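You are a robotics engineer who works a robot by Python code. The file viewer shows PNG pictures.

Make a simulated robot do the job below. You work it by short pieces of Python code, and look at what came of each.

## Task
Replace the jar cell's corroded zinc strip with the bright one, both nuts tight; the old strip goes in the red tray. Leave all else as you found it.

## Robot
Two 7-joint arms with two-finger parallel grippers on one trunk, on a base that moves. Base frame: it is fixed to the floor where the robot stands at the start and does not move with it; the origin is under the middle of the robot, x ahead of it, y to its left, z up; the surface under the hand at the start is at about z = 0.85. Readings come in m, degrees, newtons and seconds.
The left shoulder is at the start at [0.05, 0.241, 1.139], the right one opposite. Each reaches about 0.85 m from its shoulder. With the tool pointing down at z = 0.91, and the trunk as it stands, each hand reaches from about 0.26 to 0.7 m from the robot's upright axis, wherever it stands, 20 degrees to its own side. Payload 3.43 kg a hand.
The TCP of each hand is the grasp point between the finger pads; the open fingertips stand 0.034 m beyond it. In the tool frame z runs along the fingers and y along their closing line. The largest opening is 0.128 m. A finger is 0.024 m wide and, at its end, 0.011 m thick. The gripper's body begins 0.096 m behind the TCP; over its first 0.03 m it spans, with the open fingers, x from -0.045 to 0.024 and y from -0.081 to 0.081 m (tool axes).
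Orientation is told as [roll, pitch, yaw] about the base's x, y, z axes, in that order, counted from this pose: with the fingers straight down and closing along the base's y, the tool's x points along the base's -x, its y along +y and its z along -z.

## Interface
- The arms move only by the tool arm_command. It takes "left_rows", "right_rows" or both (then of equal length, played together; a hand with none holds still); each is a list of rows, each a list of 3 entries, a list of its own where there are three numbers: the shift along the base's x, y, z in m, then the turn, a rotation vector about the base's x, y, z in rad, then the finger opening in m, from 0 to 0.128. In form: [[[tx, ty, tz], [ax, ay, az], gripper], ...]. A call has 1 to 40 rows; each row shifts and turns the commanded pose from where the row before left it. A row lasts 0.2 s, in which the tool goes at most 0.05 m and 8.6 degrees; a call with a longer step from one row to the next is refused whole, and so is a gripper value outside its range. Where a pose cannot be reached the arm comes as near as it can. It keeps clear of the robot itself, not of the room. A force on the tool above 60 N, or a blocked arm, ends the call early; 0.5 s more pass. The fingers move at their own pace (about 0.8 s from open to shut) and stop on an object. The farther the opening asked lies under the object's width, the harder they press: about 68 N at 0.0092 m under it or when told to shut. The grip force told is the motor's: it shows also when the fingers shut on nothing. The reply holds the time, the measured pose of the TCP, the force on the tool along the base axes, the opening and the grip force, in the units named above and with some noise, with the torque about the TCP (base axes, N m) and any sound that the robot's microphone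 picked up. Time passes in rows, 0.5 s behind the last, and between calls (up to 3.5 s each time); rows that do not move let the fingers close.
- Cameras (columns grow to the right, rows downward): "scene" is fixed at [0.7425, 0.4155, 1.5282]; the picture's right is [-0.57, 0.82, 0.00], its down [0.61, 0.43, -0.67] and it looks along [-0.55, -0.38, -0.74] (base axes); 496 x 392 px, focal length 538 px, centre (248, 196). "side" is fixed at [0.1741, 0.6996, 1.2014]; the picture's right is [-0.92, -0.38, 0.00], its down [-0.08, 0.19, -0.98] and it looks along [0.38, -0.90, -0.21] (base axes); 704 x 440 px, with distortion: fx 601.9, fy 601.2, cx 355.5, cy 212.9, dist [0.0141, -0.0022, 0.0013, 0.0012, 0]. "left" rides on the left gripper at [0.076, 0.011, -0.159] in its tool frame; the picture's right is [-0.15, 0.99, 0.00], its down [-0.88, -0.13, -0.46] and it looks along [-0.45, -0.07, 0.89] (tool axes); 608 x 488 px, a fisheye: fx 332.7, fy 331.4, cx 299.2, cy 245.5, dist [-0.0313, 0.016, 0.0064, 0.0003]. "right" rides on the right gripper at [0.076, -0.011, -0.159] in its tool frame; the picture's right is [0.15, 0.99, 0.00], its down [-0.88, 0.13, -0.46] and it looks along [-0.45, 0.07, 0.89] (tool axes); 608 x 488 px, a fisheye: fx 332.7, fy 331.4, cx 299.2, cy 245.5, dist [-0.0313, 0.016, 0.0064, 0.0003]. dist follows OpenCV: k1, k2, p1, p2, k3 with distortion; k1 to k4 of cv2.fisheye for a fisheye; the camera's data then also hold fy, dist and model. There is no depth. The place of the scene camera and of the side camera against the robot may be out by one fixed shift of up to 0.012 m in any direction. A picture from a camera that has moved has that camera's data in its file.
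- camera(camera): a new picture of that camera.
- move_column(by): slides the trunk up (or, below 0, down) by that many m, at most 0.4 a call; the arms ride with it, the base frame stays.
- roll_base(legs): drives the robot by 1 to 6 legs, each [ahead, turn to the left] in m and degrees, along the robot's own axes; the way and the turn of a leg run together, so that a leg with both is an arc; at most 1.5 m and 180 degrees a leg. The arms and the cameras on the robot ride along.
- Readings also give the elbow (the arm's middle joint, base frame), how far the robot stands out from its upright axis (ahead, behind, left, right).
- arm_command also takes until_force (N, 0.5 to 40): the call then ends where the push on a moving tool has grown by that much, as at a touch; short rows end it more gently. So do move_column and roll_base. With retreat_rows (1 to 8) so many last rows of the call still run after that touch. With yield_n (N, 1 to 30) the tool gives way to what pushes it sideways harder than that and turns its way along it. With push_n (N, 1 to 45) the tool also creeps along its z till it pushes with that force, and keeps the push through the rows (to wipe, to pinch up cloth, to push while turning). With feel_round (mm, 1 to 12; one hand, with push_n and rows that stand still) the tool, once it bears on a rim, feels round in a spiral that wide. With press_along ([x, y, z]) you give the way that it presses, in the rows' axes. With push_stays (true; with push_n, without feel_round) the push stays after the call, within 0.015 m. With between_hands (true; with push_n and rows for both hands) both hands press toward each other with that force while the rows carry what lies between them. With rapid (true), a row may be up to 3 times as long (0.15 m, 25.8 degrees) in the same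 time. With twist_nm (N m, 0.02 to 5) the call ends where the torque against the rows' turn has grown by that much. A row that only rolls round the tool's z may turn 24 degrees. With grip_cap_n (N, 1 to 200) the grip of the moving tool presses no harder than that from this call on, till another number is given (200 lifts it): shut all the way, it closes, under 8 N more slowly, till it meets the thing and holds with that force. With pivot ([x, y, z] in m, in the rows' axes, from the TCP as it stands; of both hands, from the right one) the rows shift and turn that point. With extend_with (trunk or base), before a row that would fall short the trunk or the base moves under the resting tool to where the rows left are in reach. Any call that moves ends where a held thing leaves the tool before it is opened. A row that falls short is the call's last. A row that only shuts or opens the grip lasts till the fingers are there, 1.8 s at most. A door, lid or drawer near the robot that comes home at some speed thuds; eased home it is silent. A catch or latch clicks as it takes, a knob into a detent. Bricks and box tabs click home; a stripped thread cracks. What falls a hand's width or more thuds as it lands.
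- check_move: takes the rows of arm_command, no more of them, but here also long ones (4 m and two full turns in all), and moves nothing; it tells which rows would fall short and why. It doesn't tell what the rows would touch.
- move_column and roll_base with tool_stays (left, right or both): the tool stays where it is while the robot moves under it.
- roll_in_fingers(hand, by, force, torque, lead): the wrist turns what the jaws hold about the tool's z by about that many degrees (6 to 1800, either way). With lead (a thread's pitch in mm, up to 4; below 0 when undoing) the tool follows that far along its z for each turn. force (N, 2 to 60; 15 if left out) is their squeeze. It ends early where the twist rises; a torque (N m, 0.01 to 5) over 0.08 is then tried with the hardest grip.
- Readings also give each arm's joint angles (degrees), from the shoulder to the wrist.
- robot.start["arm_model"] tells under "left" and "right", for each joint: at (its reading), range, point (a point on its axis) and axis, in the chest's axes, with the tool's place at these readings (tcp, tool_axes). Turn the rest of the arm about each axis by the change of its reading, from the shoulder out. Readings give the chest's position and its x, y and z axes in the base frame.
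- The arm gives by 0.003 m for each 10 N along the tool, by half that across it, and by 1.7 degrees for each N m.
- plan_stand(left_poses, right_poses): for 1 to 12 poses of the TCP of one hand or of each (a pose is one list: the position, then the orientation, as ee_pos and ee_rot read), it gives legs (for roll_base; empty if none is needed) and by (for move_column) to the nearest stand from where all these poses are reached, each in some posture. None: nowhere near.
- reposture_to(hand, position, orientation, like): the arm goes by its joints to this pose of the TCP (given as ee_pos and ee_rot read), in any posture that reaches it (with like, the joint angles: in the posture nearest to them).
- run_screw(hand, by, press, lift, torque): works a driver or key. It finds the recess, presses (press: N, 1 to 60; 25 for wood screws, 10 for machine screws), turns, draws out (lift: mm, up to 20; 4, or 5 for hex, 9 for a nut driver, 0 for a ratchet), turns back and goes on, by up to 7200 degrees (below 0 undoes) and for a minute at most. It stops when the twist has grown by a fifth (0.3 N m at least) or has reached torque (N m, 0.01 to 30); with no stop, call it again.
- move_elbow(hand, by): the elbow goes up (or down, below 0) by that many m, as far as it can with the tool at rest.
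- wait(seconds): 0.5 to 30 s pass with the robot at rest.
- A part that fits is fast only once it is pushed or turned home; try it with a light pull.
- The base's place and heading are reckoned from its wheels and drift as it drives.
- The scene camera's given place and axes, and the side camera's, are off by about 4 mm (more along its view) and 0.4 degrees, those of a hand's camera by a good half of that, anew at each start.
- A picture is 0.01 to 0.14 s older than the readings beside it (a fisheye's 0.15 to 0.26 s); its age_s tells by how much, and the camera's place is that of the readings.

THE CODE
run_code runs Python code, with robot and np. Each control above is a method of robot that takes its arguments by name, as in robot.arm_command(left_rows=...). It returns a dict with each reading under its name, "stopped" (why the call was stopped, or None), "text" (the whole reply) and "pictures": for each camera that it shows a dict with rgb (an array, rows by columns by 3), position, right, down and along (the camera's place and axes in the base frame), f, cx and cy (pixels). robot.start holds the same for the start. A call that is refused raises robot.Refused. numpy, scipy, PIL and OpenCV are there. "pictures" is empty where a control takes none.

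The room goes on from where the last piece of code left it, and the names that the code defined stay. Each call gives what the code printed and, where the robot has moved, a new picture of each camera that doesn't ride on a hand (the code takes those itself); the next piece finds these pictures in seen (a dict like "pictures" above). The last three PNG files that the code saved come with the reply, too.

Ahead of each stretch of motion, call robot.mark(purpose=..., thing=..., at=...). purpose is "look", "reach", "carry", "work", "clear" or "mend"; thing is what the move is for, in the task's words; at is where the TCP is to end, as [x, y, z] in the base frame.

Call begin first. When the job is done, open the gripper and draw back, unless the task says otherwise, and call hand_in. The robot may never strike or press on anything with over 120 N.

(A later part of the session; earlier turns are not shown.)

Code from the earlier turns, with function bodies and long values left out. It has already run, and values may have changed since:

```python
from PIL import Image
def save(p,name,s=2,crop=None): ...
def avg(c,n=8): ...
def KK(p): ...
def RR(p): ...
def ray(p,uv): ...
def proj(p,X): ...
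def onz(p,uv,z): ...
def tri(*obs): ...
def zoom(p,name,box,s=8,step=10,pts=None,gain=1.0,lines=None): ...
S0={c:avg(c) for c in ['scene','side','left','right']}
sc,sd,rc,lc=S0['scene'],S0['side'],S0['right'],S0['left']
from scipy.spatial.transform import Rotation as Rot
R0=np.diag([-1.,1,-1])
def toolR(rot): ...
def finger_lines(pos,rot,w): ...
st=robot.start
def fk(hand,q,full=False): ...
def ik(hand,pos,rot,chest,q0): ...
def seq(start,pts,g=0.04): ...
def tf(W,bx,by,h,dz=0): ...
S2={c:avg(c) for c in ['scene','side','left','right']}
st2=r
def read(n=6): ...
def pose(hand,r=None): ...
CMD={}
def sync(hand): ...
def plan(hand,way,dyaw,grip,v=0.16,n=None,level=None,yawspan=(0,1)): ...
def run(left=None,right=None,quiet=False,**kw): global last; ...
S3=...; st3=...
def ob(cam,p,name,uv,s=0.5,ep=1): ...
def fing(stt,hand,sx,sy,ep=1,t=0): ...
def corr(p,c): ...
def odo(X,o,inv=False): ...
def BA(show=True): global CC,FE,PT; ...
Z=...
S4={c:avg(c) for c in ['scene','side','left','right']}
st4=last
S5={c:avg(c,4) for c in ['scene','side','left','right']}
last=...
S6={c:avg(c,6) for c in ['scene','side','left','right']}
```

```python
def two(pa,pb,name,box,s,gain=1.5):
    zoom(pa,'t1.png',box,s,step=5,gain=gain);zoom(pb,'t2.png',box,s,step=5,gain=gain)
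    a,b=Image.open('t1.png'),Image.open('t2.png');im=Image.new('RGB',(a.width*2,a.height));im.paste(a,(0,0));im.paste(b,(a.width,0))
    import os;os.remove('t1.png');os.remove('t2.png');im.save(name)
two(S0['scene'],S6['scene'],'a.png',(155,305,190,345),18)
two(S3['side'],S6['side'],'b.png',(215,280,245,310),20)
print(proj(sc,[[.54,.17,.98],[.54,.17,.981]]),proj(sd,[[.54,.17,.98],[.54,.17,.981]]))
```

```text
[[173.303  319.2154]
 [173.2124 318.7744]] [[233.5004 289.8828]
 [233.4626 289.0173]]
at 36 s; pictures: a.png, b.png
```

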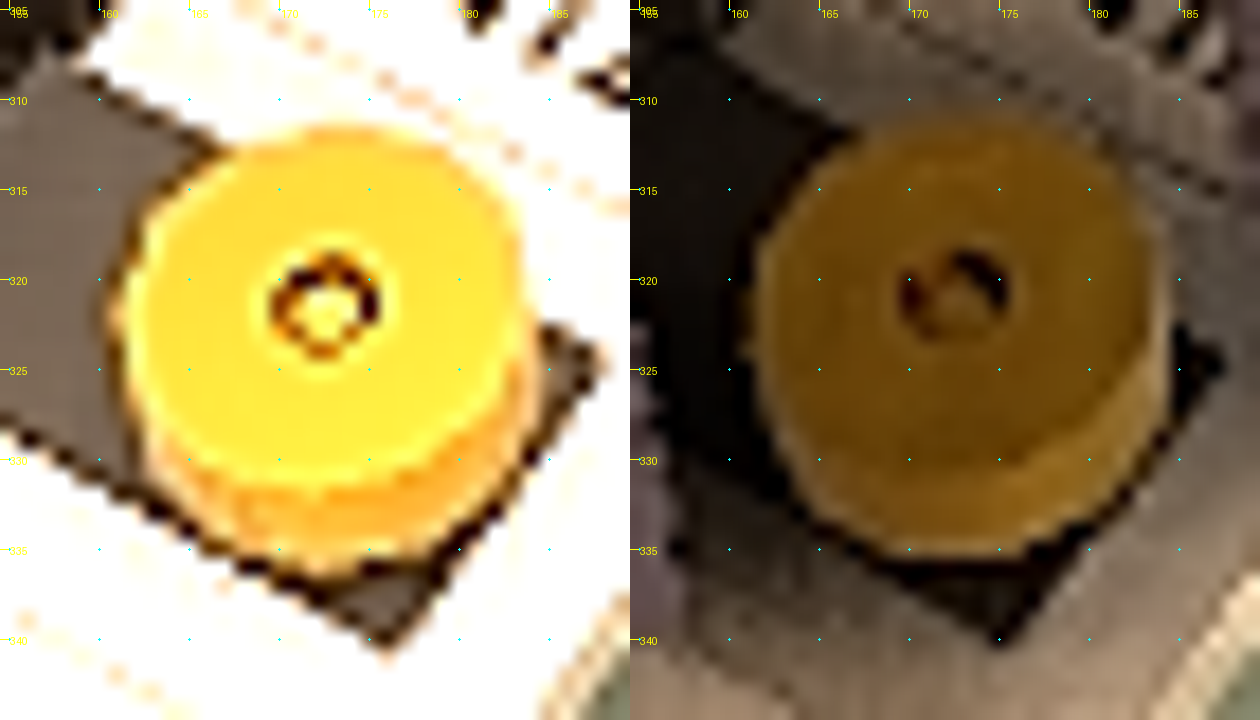

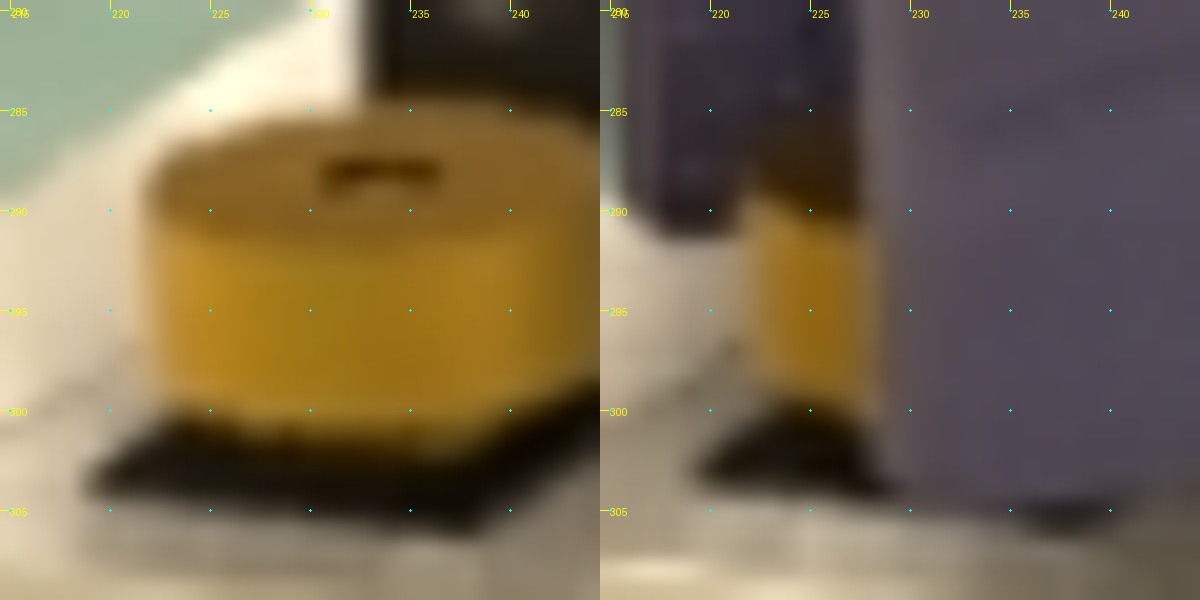

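```python
def brief(r,h='right'):
    print([l for l in r['text'].split('\n') if not l.startswith((('left_' if h=='right' else 'right_'),'trunk travel','robot x','stands','chest'))])
r=robot.roll_in_fingers(hand='right',by=-840,force=20,lead=-1.0);last=r;brief(r)
S7={c:avg(c,6) for c in ['scene','side','left','right']};st7=last
zoom(S7['right'],'a.png',(220,150,380,290),7,gain=1.6)
two(S0['scene'],S7['scene'],'c.png',(155,305,190,345),18)
two(S3['side'],S7['side'],'b.png',(210,275,255,310),14)
```

```text
['clock: 75.3', 'right_ee_pos: [0.5394, 0.168, 1.0047]', 'right_ee_rot: [0.6, 0.1, -7.8]', 'right_contact_force: [-0.8, -0.5, -0.7]', 'right_mean force: [-0.43, -0.22, -2.86]', 'right_torque: [0.01, -0.01, 0.02]', 'right_grip_width: 0.0389', 'right_grip_force: 0.0', 'right_joint angles: [95.4, -3.9, -87.5, 70.8, -85.4, 93.2, -87.9]', 'right_elbow: [0.4909, -0.1311, 1.2208]', 'stops so far: 1', 'fingers rolled: -840.0', 'strokes: 6']
at 75 s; pictures: scene, side, a.png, c.png, b.png
```

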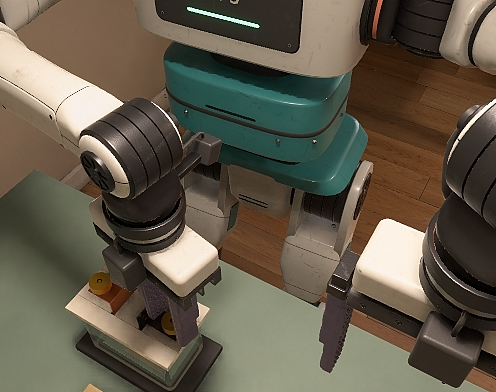

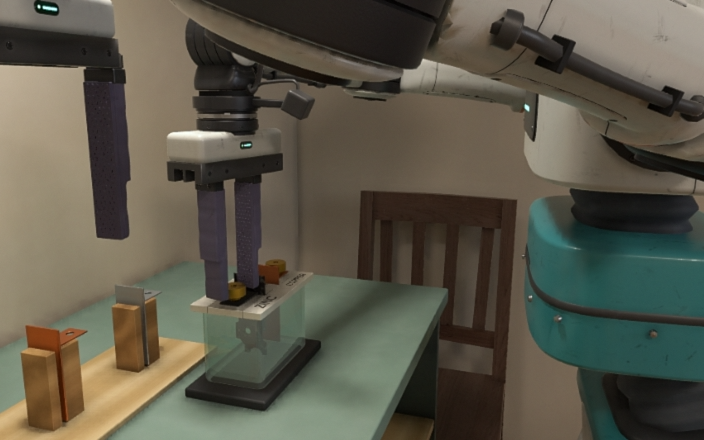

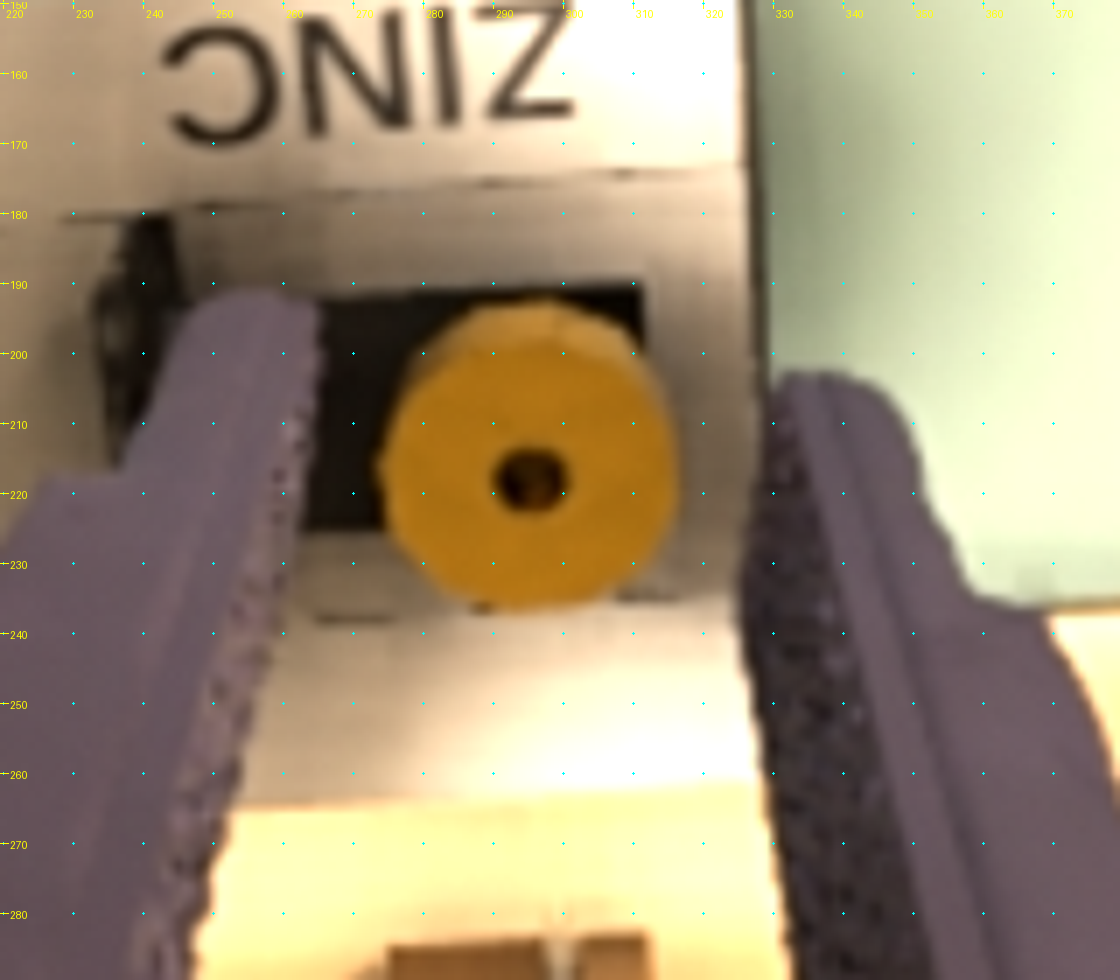

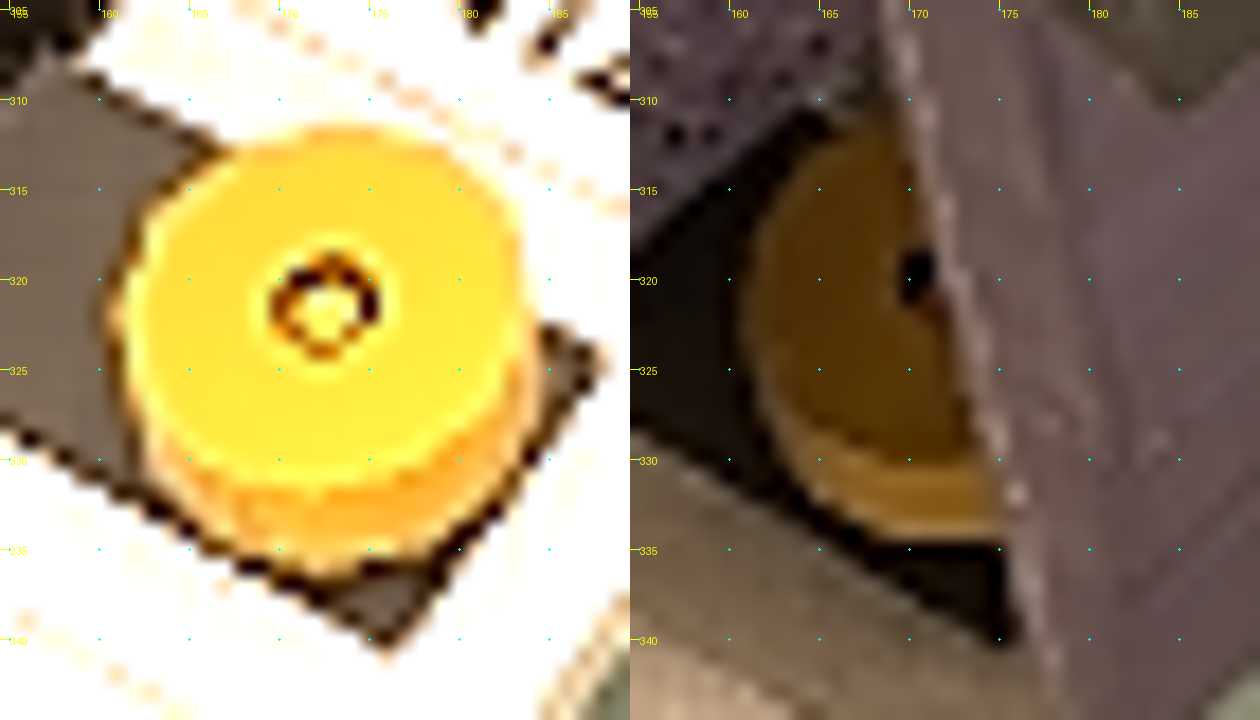

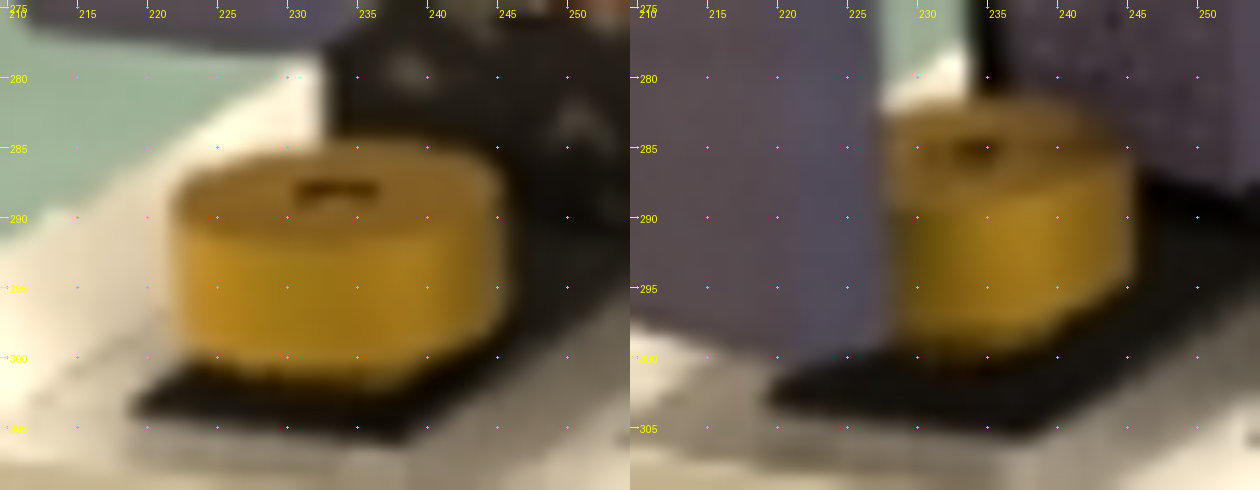

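```python
MOUNT={}
for h in ('left','right'):
    ts=[];Rs_=[]
    for S,s_ in ((S0,st),(S2,st2),(S3,st3),(S4,st4)):
        R=toolR(s_[h+'_ee_rot']);ts.append(R.T@(S[h]['position']-np.array(s_[h+'_ee_pos'])));Rs_.append(RR(S[h])@R)
    print(h,np.array(ts))
    MOUNT[h]=(np.median(ts,0),Rot.from_matrix(np.mean(Rs_,0)).as_matrix())
def tcp(h,p=None):
    p=p or avg(h,6);t,M=MOUNT[h];R=Rot.from_matrix(RR(p).T@M).as_matrix()
    return p['position']-R@t,Rot.from_matrix(R@R0).as_euler('xyz',degrees=True)
print(tcp('right'))
def lev(h):
    Rc=CMD[h][1];y=Rc.as_euler('xyz')[2]
    return (Rot.from_rotvec([0,0,y])*Rc.inv()).as_rotvec()
sync('right')
robot.mark(purpose="work",thing="zinc nut",at=[0.538,0.1684,1.003])
run(right=plan('right',[[0.5379,0.1684,0.9985]],0,0.034,n=3,level=lev('right'))+[[Z,Z,0.034]])
if np.linalg.norm(pose('right')[0]-[0.5379,0.1684,0.9985])<0.0015:
    r=robot.roll_in_fingers(hand='right',by=-1080,force=20,lead=-0.3);last=r;brief(r)
S8={c:avg(c,6) for c in ['scene','side','left','right']};st8=last
zoom(S8['right'],'a.png',(220,150,380,290),7,gain=1.6)
two(S3['side'],S8['side'],'b.png',(210,265,255,310),14)
```

```text
left [[ 0.0769  0.0106 -0.1603]
 [ 0.076   0.0113 -0.1605]
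 [ 0.077   0.0096 -0.1607]
 [ 0.0768  0.0097 -0.1607]]
right [[ 0.0765 -0.0093 -0.1594]
 [ 0.0772 -0.0101 -0.1578]
 [ 0.0775 -0.0105 -0.1593]
 [ 0.0763 -0.0117 -0.1595]]
(array([0.5397, 0.168 , 1.0032]), array([ 0.6158,  0.2136, -7.7839]))
right cmd [0.5379 0.1684 0.9985] pos [0.5385, 0.1687, 0.9978] [-0.2, 0.3, -7.7] F [0.6, 0.1, -0.8] T [0.02, -0.02, -0.02] w 0.0343 0.0 q [94.9, -4.5, -88.1, 70.2, -85.6, 93.2, -88.0]
['clock: 76.2', "right joints allow a turn about the tool's z of: [260.0, -80.0]", 'chest position: [0.1078, 0.0084, 1.1883]', 'stops so far: 1']
['clock: 88.1', 'right_ee_pos: [0.5384, 0.1696, 1.002]', 'right_ee_rot: [0.0, 0.1, 52.9]', 'right_contact_force: [-0.2, -0.5, -0.6]', 'right_torque: [-0.01, 0.01, 0.02]', 'right_grip_width: 0.0252', 'right_grip_force: 17.9', 'right_joint angles: [94.7, -4.5, -86.8, 70.3, -86.5, 94.3, -148.5]', 'right_elbow: [0.4935, -0.1299, 1.2161]', 'stops so far: 1', 'fingers rolled: -240.0', 'strokes: 2', 'stopped: it has come off its thread and is still held']
at 88 s; pictures: scene, side, a.png, b.png
```

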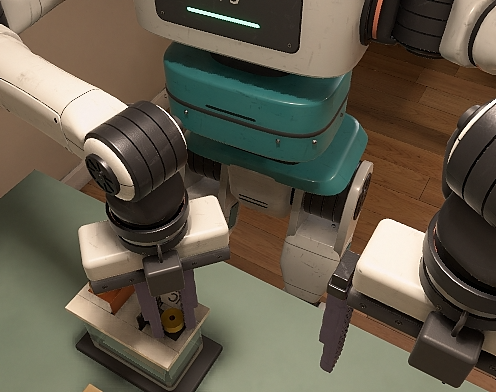

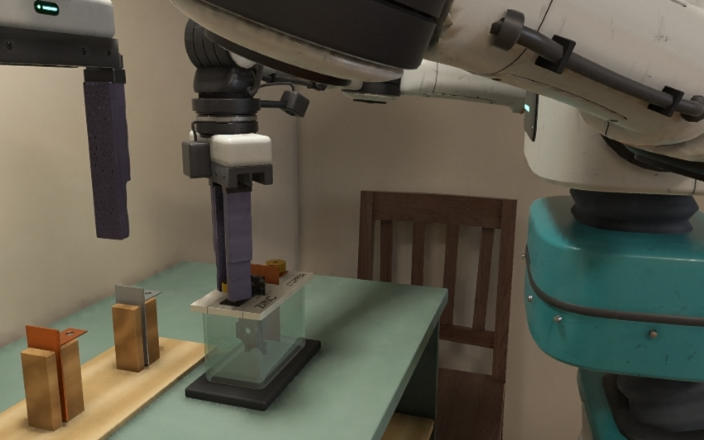

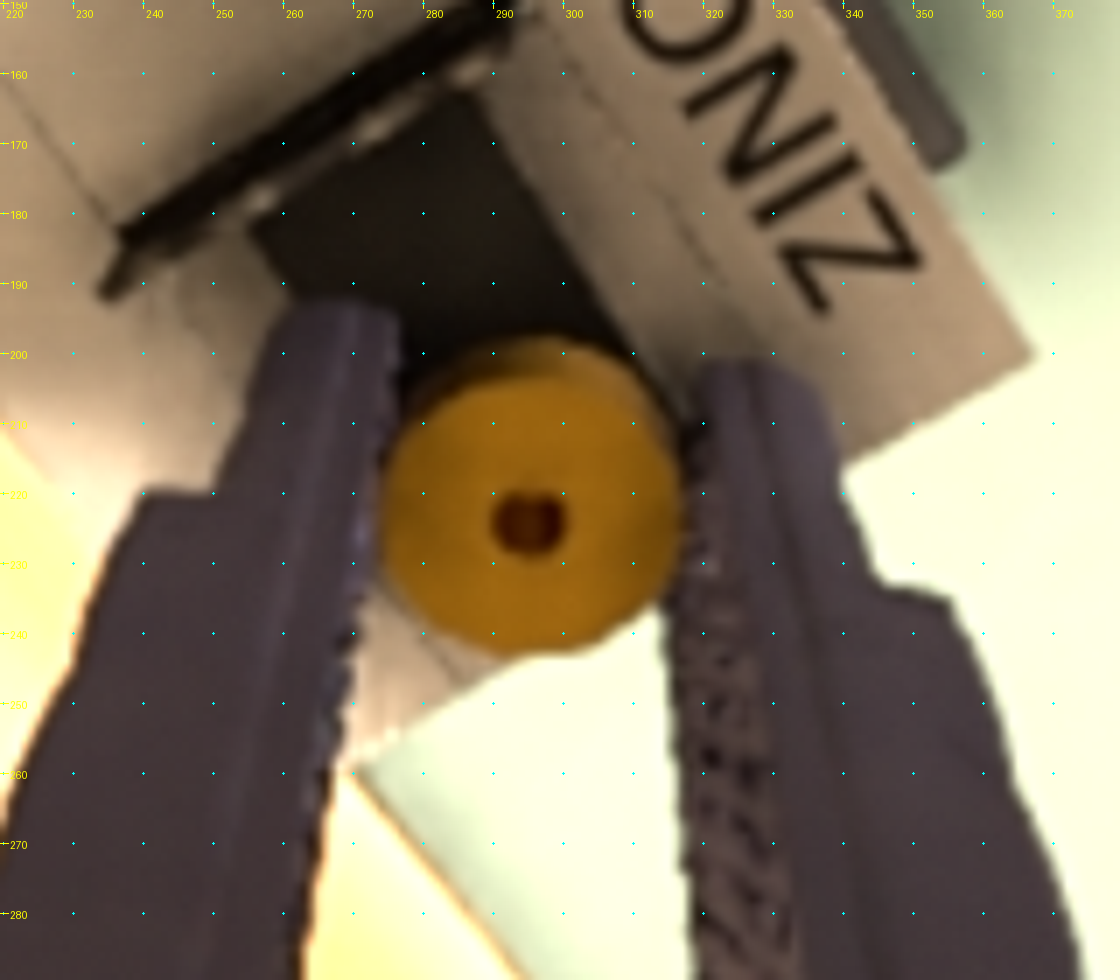

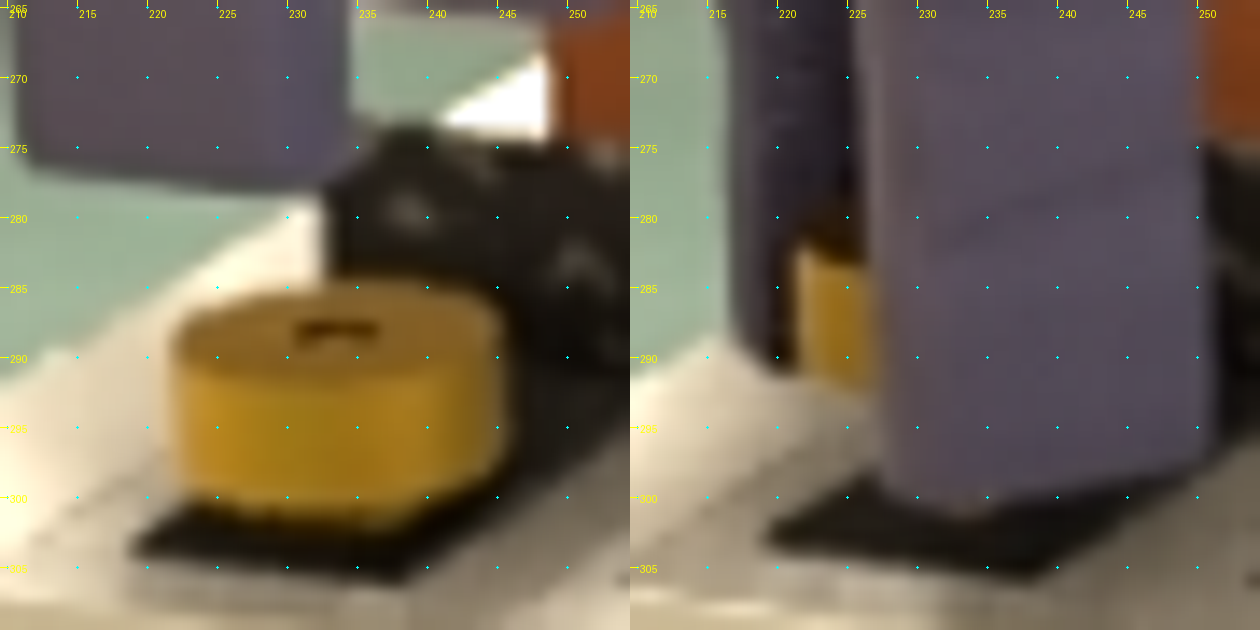

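```python
NUTOFF=pose('right')
sync('right');sync('left')
robot.mark(purpose="carry",thing="zinc nut",at=[0.50,-0.12,1.06])
p=CMD['right'][0]
run(right=plan('right',[p+[0,0,0.022]],0,0.0,v=0.04),grip_cap_n=25,until_force=8)
S9={c:avg(c,4) for c in ['scene','side','right']};st9=last
if not last['stopped'] and last['right_grip_width']>0.02:
    robot.mark(purpose="reach",thing="corroded zinc strip",at=[0.5405,0.1345,1.035])
    rr=plan('right',[[0.536,0.145,1.048],[0.525,0.06,1.06],[0.50,-0.12,1.06]],0,0.0,n=13)+[[Z,Z,0.0]]*4
    ll=[[Z,Z,0.1]]+plan('left',[[0.535,0.22,1.085],[0.5402,0.142,1.055],[0.5405,0.1345,1.035]],4.8-last['left_ee_rot'][2],0.018,n=14,level=lev('left'))+[[Z,Z,0.018]]*2
    run(left=ll,right=rr)
S10={c:avg(c) for c in ['scene','side','left','right']};st10=last
FL=finger_lines(last['left_ee_pos'],last['left_ee_rot'],last['left_grip_width']+.0018)
zoom(corr(S10['left'],CC['left']),'a.png',(220,120,400,270),7,gain=1.6,lines=FL)
zoom(corr(S10['side'],CC['side']),'b.png',(195,235,295,320),11,gain=1.8,lines=FL)
zoom(corr(S10['scene'],CC['scene']),'c.png',(115,265,215,350),11,gain=1.6,lines=FL)
```

```text
right cmd [0.5384 0.1696 1.024 ] pos [0.5389, 0.1675, 1.0245] [0.0, 0.1, 52.9] F [-0.7, -0.3, -0.6] T [-0.01, 0.02, -0.01] w 0.0247 20.6 q [96.7, -4.7, -85.3, 69.4, -85.1, 96.3, -148.8]
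['clock: 89.5', "right joints allow a turn about the tool's z of: [320.0, -20.0]", 'chest position: [0.1077, 0.0084, 1.1883]', 'stops so far: 1']
left cmd [0.5405 0.1345 1.035 ] pos [0.5406, 0.1349, 1.0328] [0.3, 0.3, 5.0] F [-0.7, -0.8, -0.1] T [0.04, 0.03, 0.02] w 0.0186 0.1 q [101.8, 20.9, -90.5, 93.2, -78.7, 93.3, -111.8]
right cmd [ 0.5  -0.12  1.06] pos [0.5004, -0.1202, 1.0592] [0.0, 0.1, 52.9] F [0.1, 0.7, -1.0] T [-0.01, 0.02, 0.05] w 0.0247 20.4 q [96.3, 49.3, -75.8, 120.3, -76.4, 104.2, -150.4]
['clock: 93.0', "left joints allow a turn about the tool's z of: [60.0, -310.0]", "right joints allow a turn about the tool's z of: [330.0, -20.0]", 'chest position: [0.1077, 0.0084, 1.1887]', 'stops so far: 1']
at 93 s; pictures: scene, side, a.png, b.png, c.png
```

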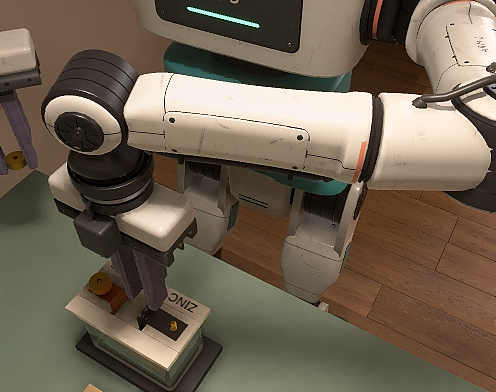

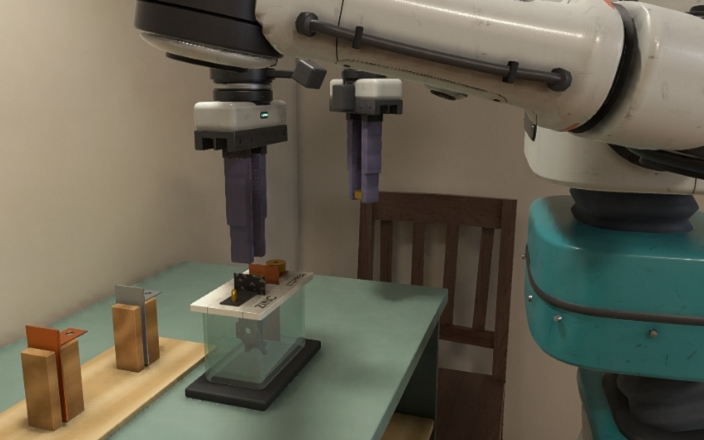

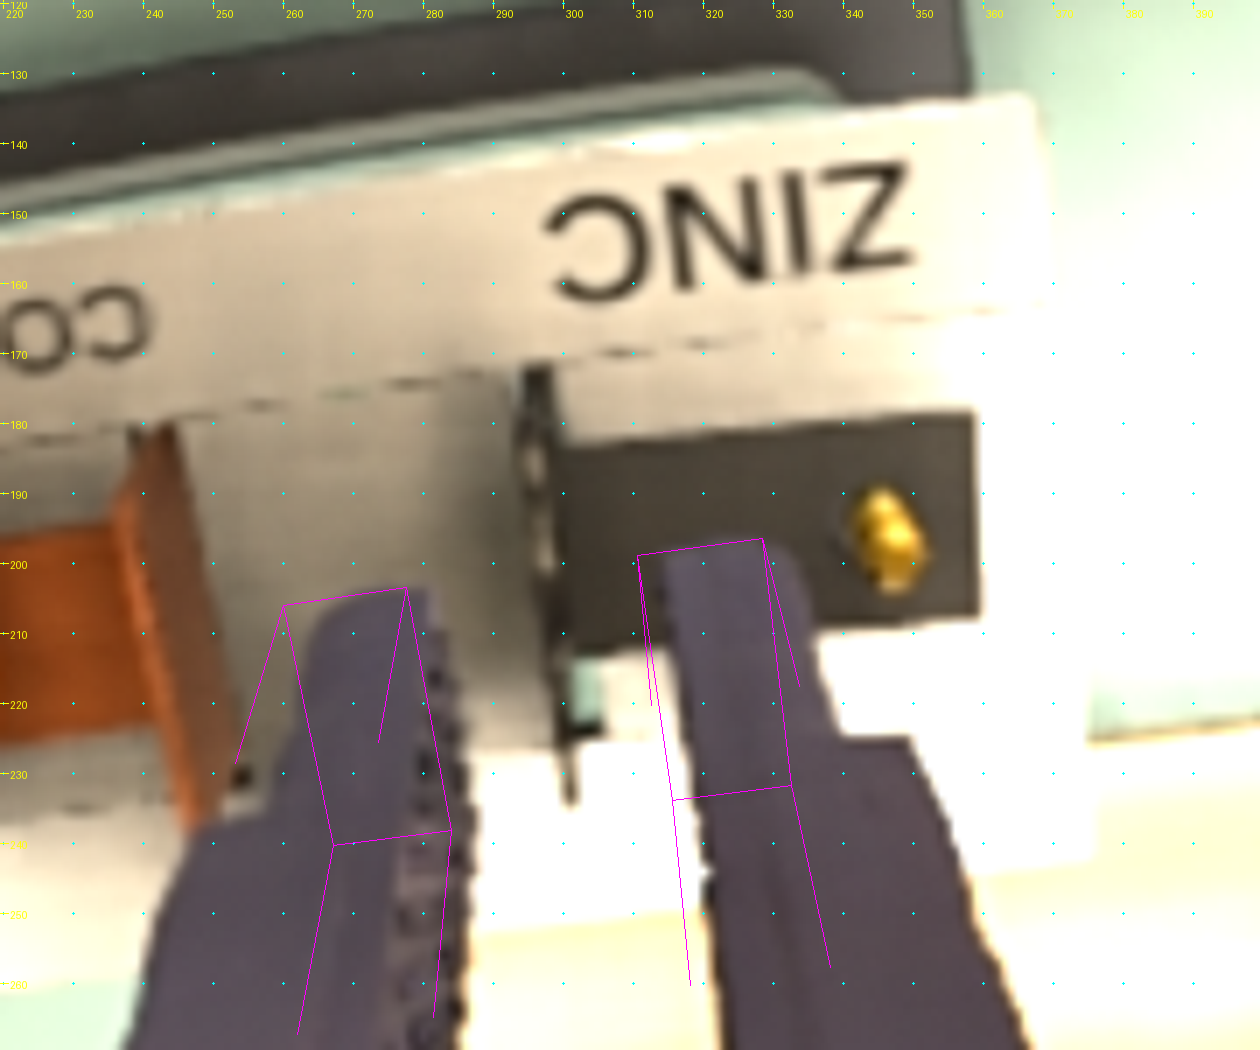

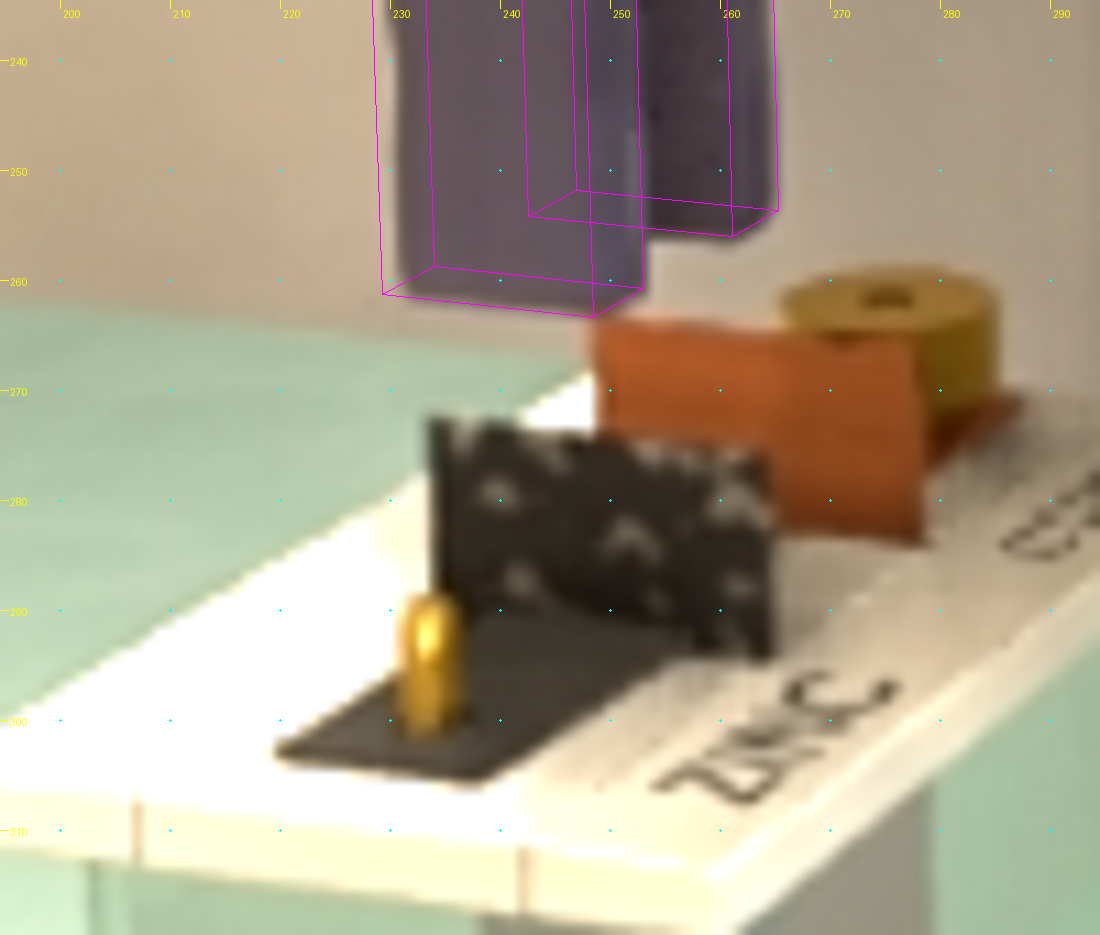

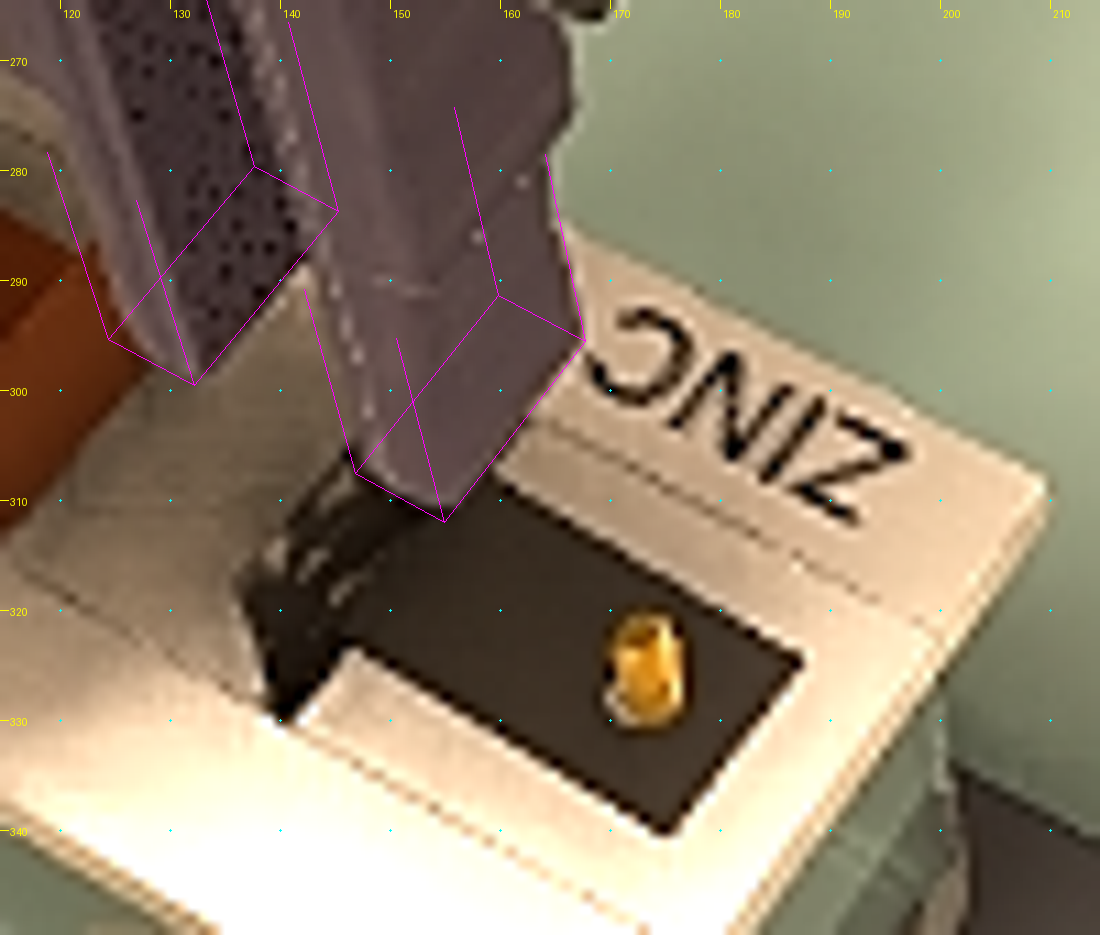

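```python
l3,l2,r3=corr(S3['left'],CC['left']),corr(S2['left'],CC['left']),corr(S3['right'],CC['right'])
print(tri((l3,(297.5,108)),(l2,(346.5,208.5)),(r3,(519,163))),tri((l3,(339.5,214)),(l2,(368,295.5)),(r3,(511.5,275))))
print([onz(l3,uv,0.878) for uv in [(297,107),(439,64),(467,169),(339,215)]])
robot.mark(purpose="reach",thing="corroded zinc strip",at=[0.540,0.1343,0.996])
run(left=plan('left',[[0.540,0.1343,0.996]],0,0.016,v=0.04)+[[Z,Z,0.016]],until_force=8)
if not last['stopped']:
    run(left=[[Z,Z,0.0]]*3,grip_cap_n=40)
S11={c:avg(c,6) for c in ['scene','side','left']};st11=last
zoom(S11['left'],'a.png',(220,120,400,270),7,gain=1.2)
zoom(S11['side'],'b.png',(195,235,295,320),11,gain=1.5)
```

```text
(array([0.4618, 0.4233, 0.8529]), [0.0006282638777276653, 0.002318300658176636, 0.002677601109825603]) (array([0.5964, 0.4672, 0.8773]), [0.0010272496825318854, 0.0006787702211411049, 0.0016478254982262056])
[array([0.4599, 0.4227, 0.878 ]), array([0.4056, 0.5967, 0.878 ]), array([0.5404, 0.641 , 0.878 ]), array([0.5985, 0.4668, 0.878 ])]
left cmd [0.54   0.1343 0.996 ] pos [0.5406, 0.1351, 0.995] [0.3, 0.2, 5.0] F [-0.5, -0.3, -0.6] T [-0.02, 0.01, -0.02] w 0.0157 0.1 q [98.1, 21.2, -92.8, 94.7, -82.4, 89.8, -111.1]
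['clock: 95.1', "left joints allow a turn about the tool's z of: [60.0, -310.0]", 'chest position: [0.1077, 0.0084, 1.1887]', 'stops so far: 1']
left cmd [0.54   0.1343 0.996 ] pos [0.5406, 0.135, 0.9949] [0.3, 0.2, 5.0] F [0.3, 0.1, 0.5] T [0.03, 0.0, 0.05] w 0.0007 46.2 q [98.1, 21.2, -92.8, 94.7, -82.4, 89.8, -111.1]
['clock: 96.7', "left joints allow a turn about the tool's z of: [60.0, -310.0]", 'chest position: [0.1077, 0.0084, 1.1887]', 'stops so far: 1']
at 97 s; pictures: scene, side, a.png, b.png
```

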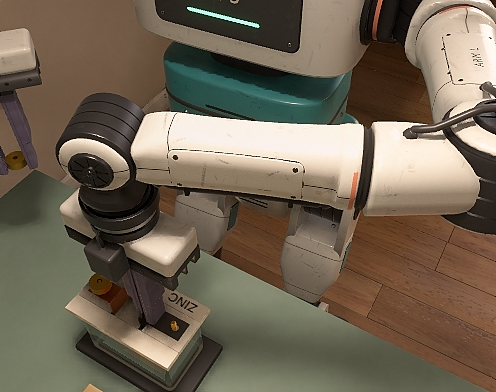

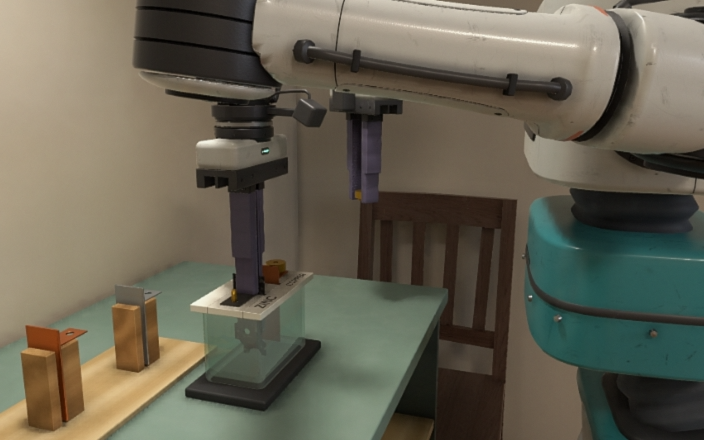

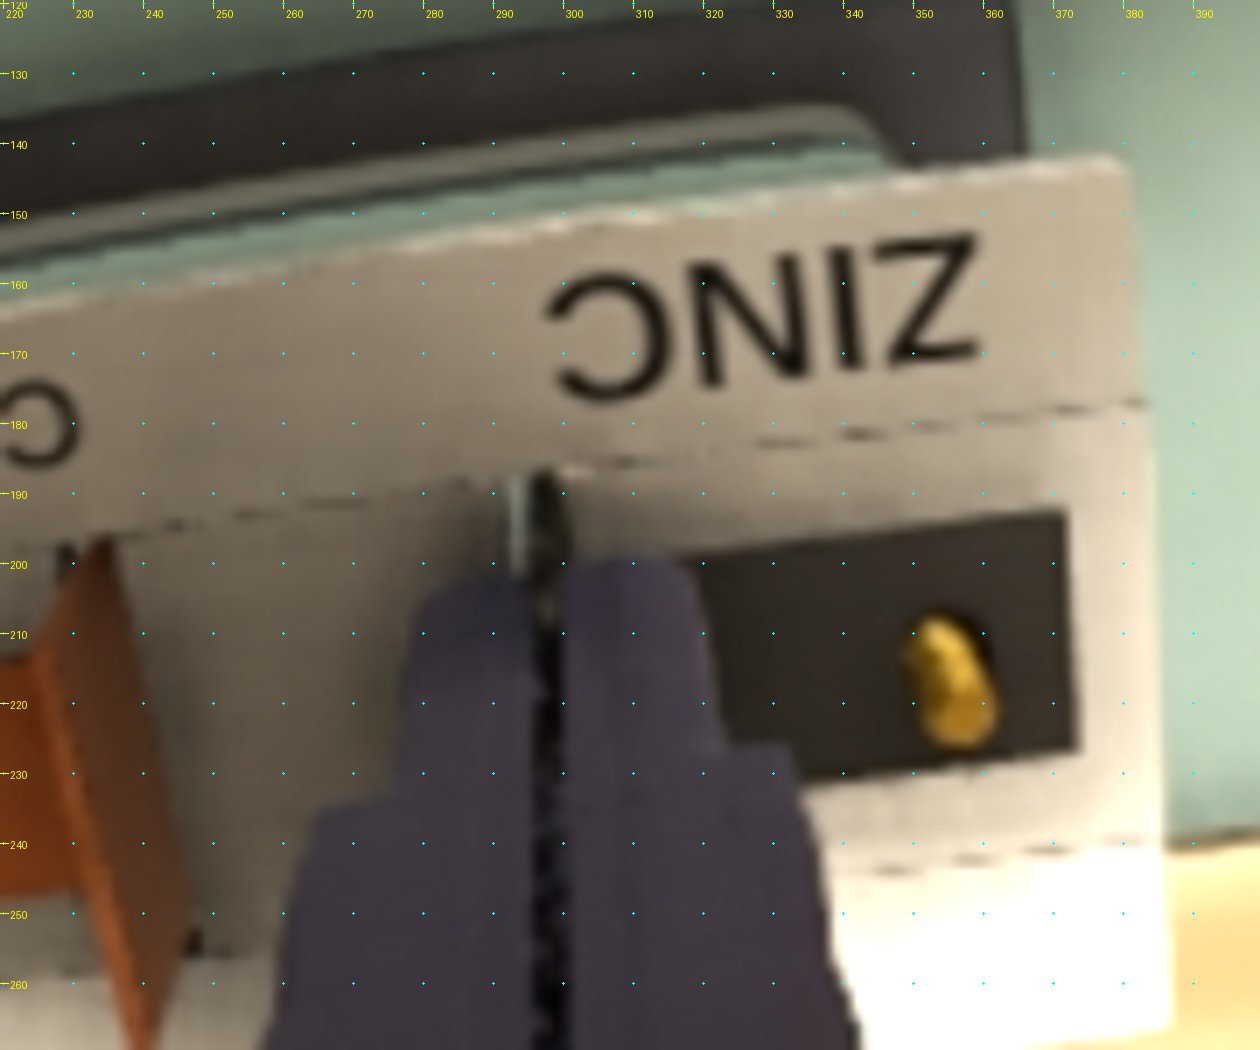

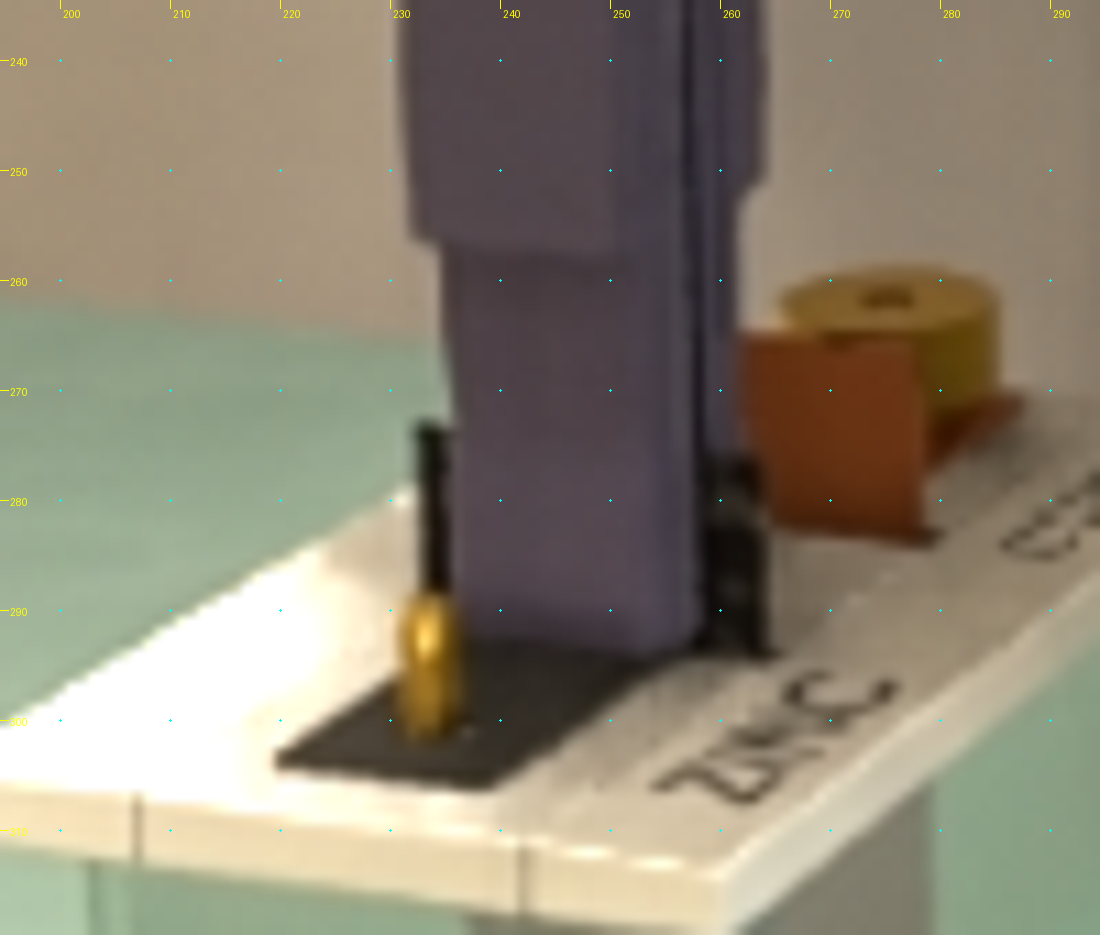

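```python
robot.mark(purpose="carry",thing="corroded zinc strip",at=[0.540,0.134,1.10])
p=CMD['left'][0]
run(left=plan('left',[p+[0,-0.0005,0.02],p+[0,-0.0005,0.103]],0,0.0,v=0.03),until_force=6)
S12={c:avg(c,8) for c in ['scene','side','left']};st12=last
zoom(S12['left'],'a.png',(220,110,400,260),7,gain=1.2)
zoom(S12['side'],'b.png',(195,170,305,320),8,gain=1.5)
zoom(S12['scene'],'c.png',(105,235,215,350),10,gain=1.2)
TC=np.array([0.501,0.532,0.853]);
def traypose(phi,tilt,Lb=0.113,ahead=0.05):
    d=np.array([np.cos(np.radians(phi)),np.sin(np.radians(phi)),0])
    Rw_=Rot.from_euler('xyz',[tilt,0,phi-90],degrees=True)
    return TC+ahead*d-Lb*Rw_.apply([0,0,-1]),Rw_
for phi in (107,90,130):
    pt,Rw_=traypose(phi,50);p,Rc=CMD['left']
    print(phi,pt,robot.check_move(left_rows=[[list(pt+[0,0,.06]-p),list((Rw_*Rc.inv()).as_rotvec()),0],[[0,0,-.06],Z,0]])['text'])
```

```text
left cmd [0.54   0.1338 1.099 ] pos [0.5395, 0.1356, 1.0988] [0.3, 0.3, 5.0] F [0.9, 0.4, -0.4] T [0.0, 0.02, 0.0] w 0.0007 45.8 q [107.7, 19.6, -86.8, 88.8, -73.3, 99.5, -113.4]
['clock: 101.7', "left joints allow a turn about the tool's z of: [60.0, -320.0]", 'chest position: [0.1078, 0.0084, 1.1888]', 'stops so far: 1']
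107 [0.5117 0.497  0.9256] every row is in reach
90 [0.501  0.4954 0.9256] every row is in reach
130 [0.5245 0.504  0.9256] every row is in reach
at 102 s; pictures: scene, side, a.png, b.png, c.png
```

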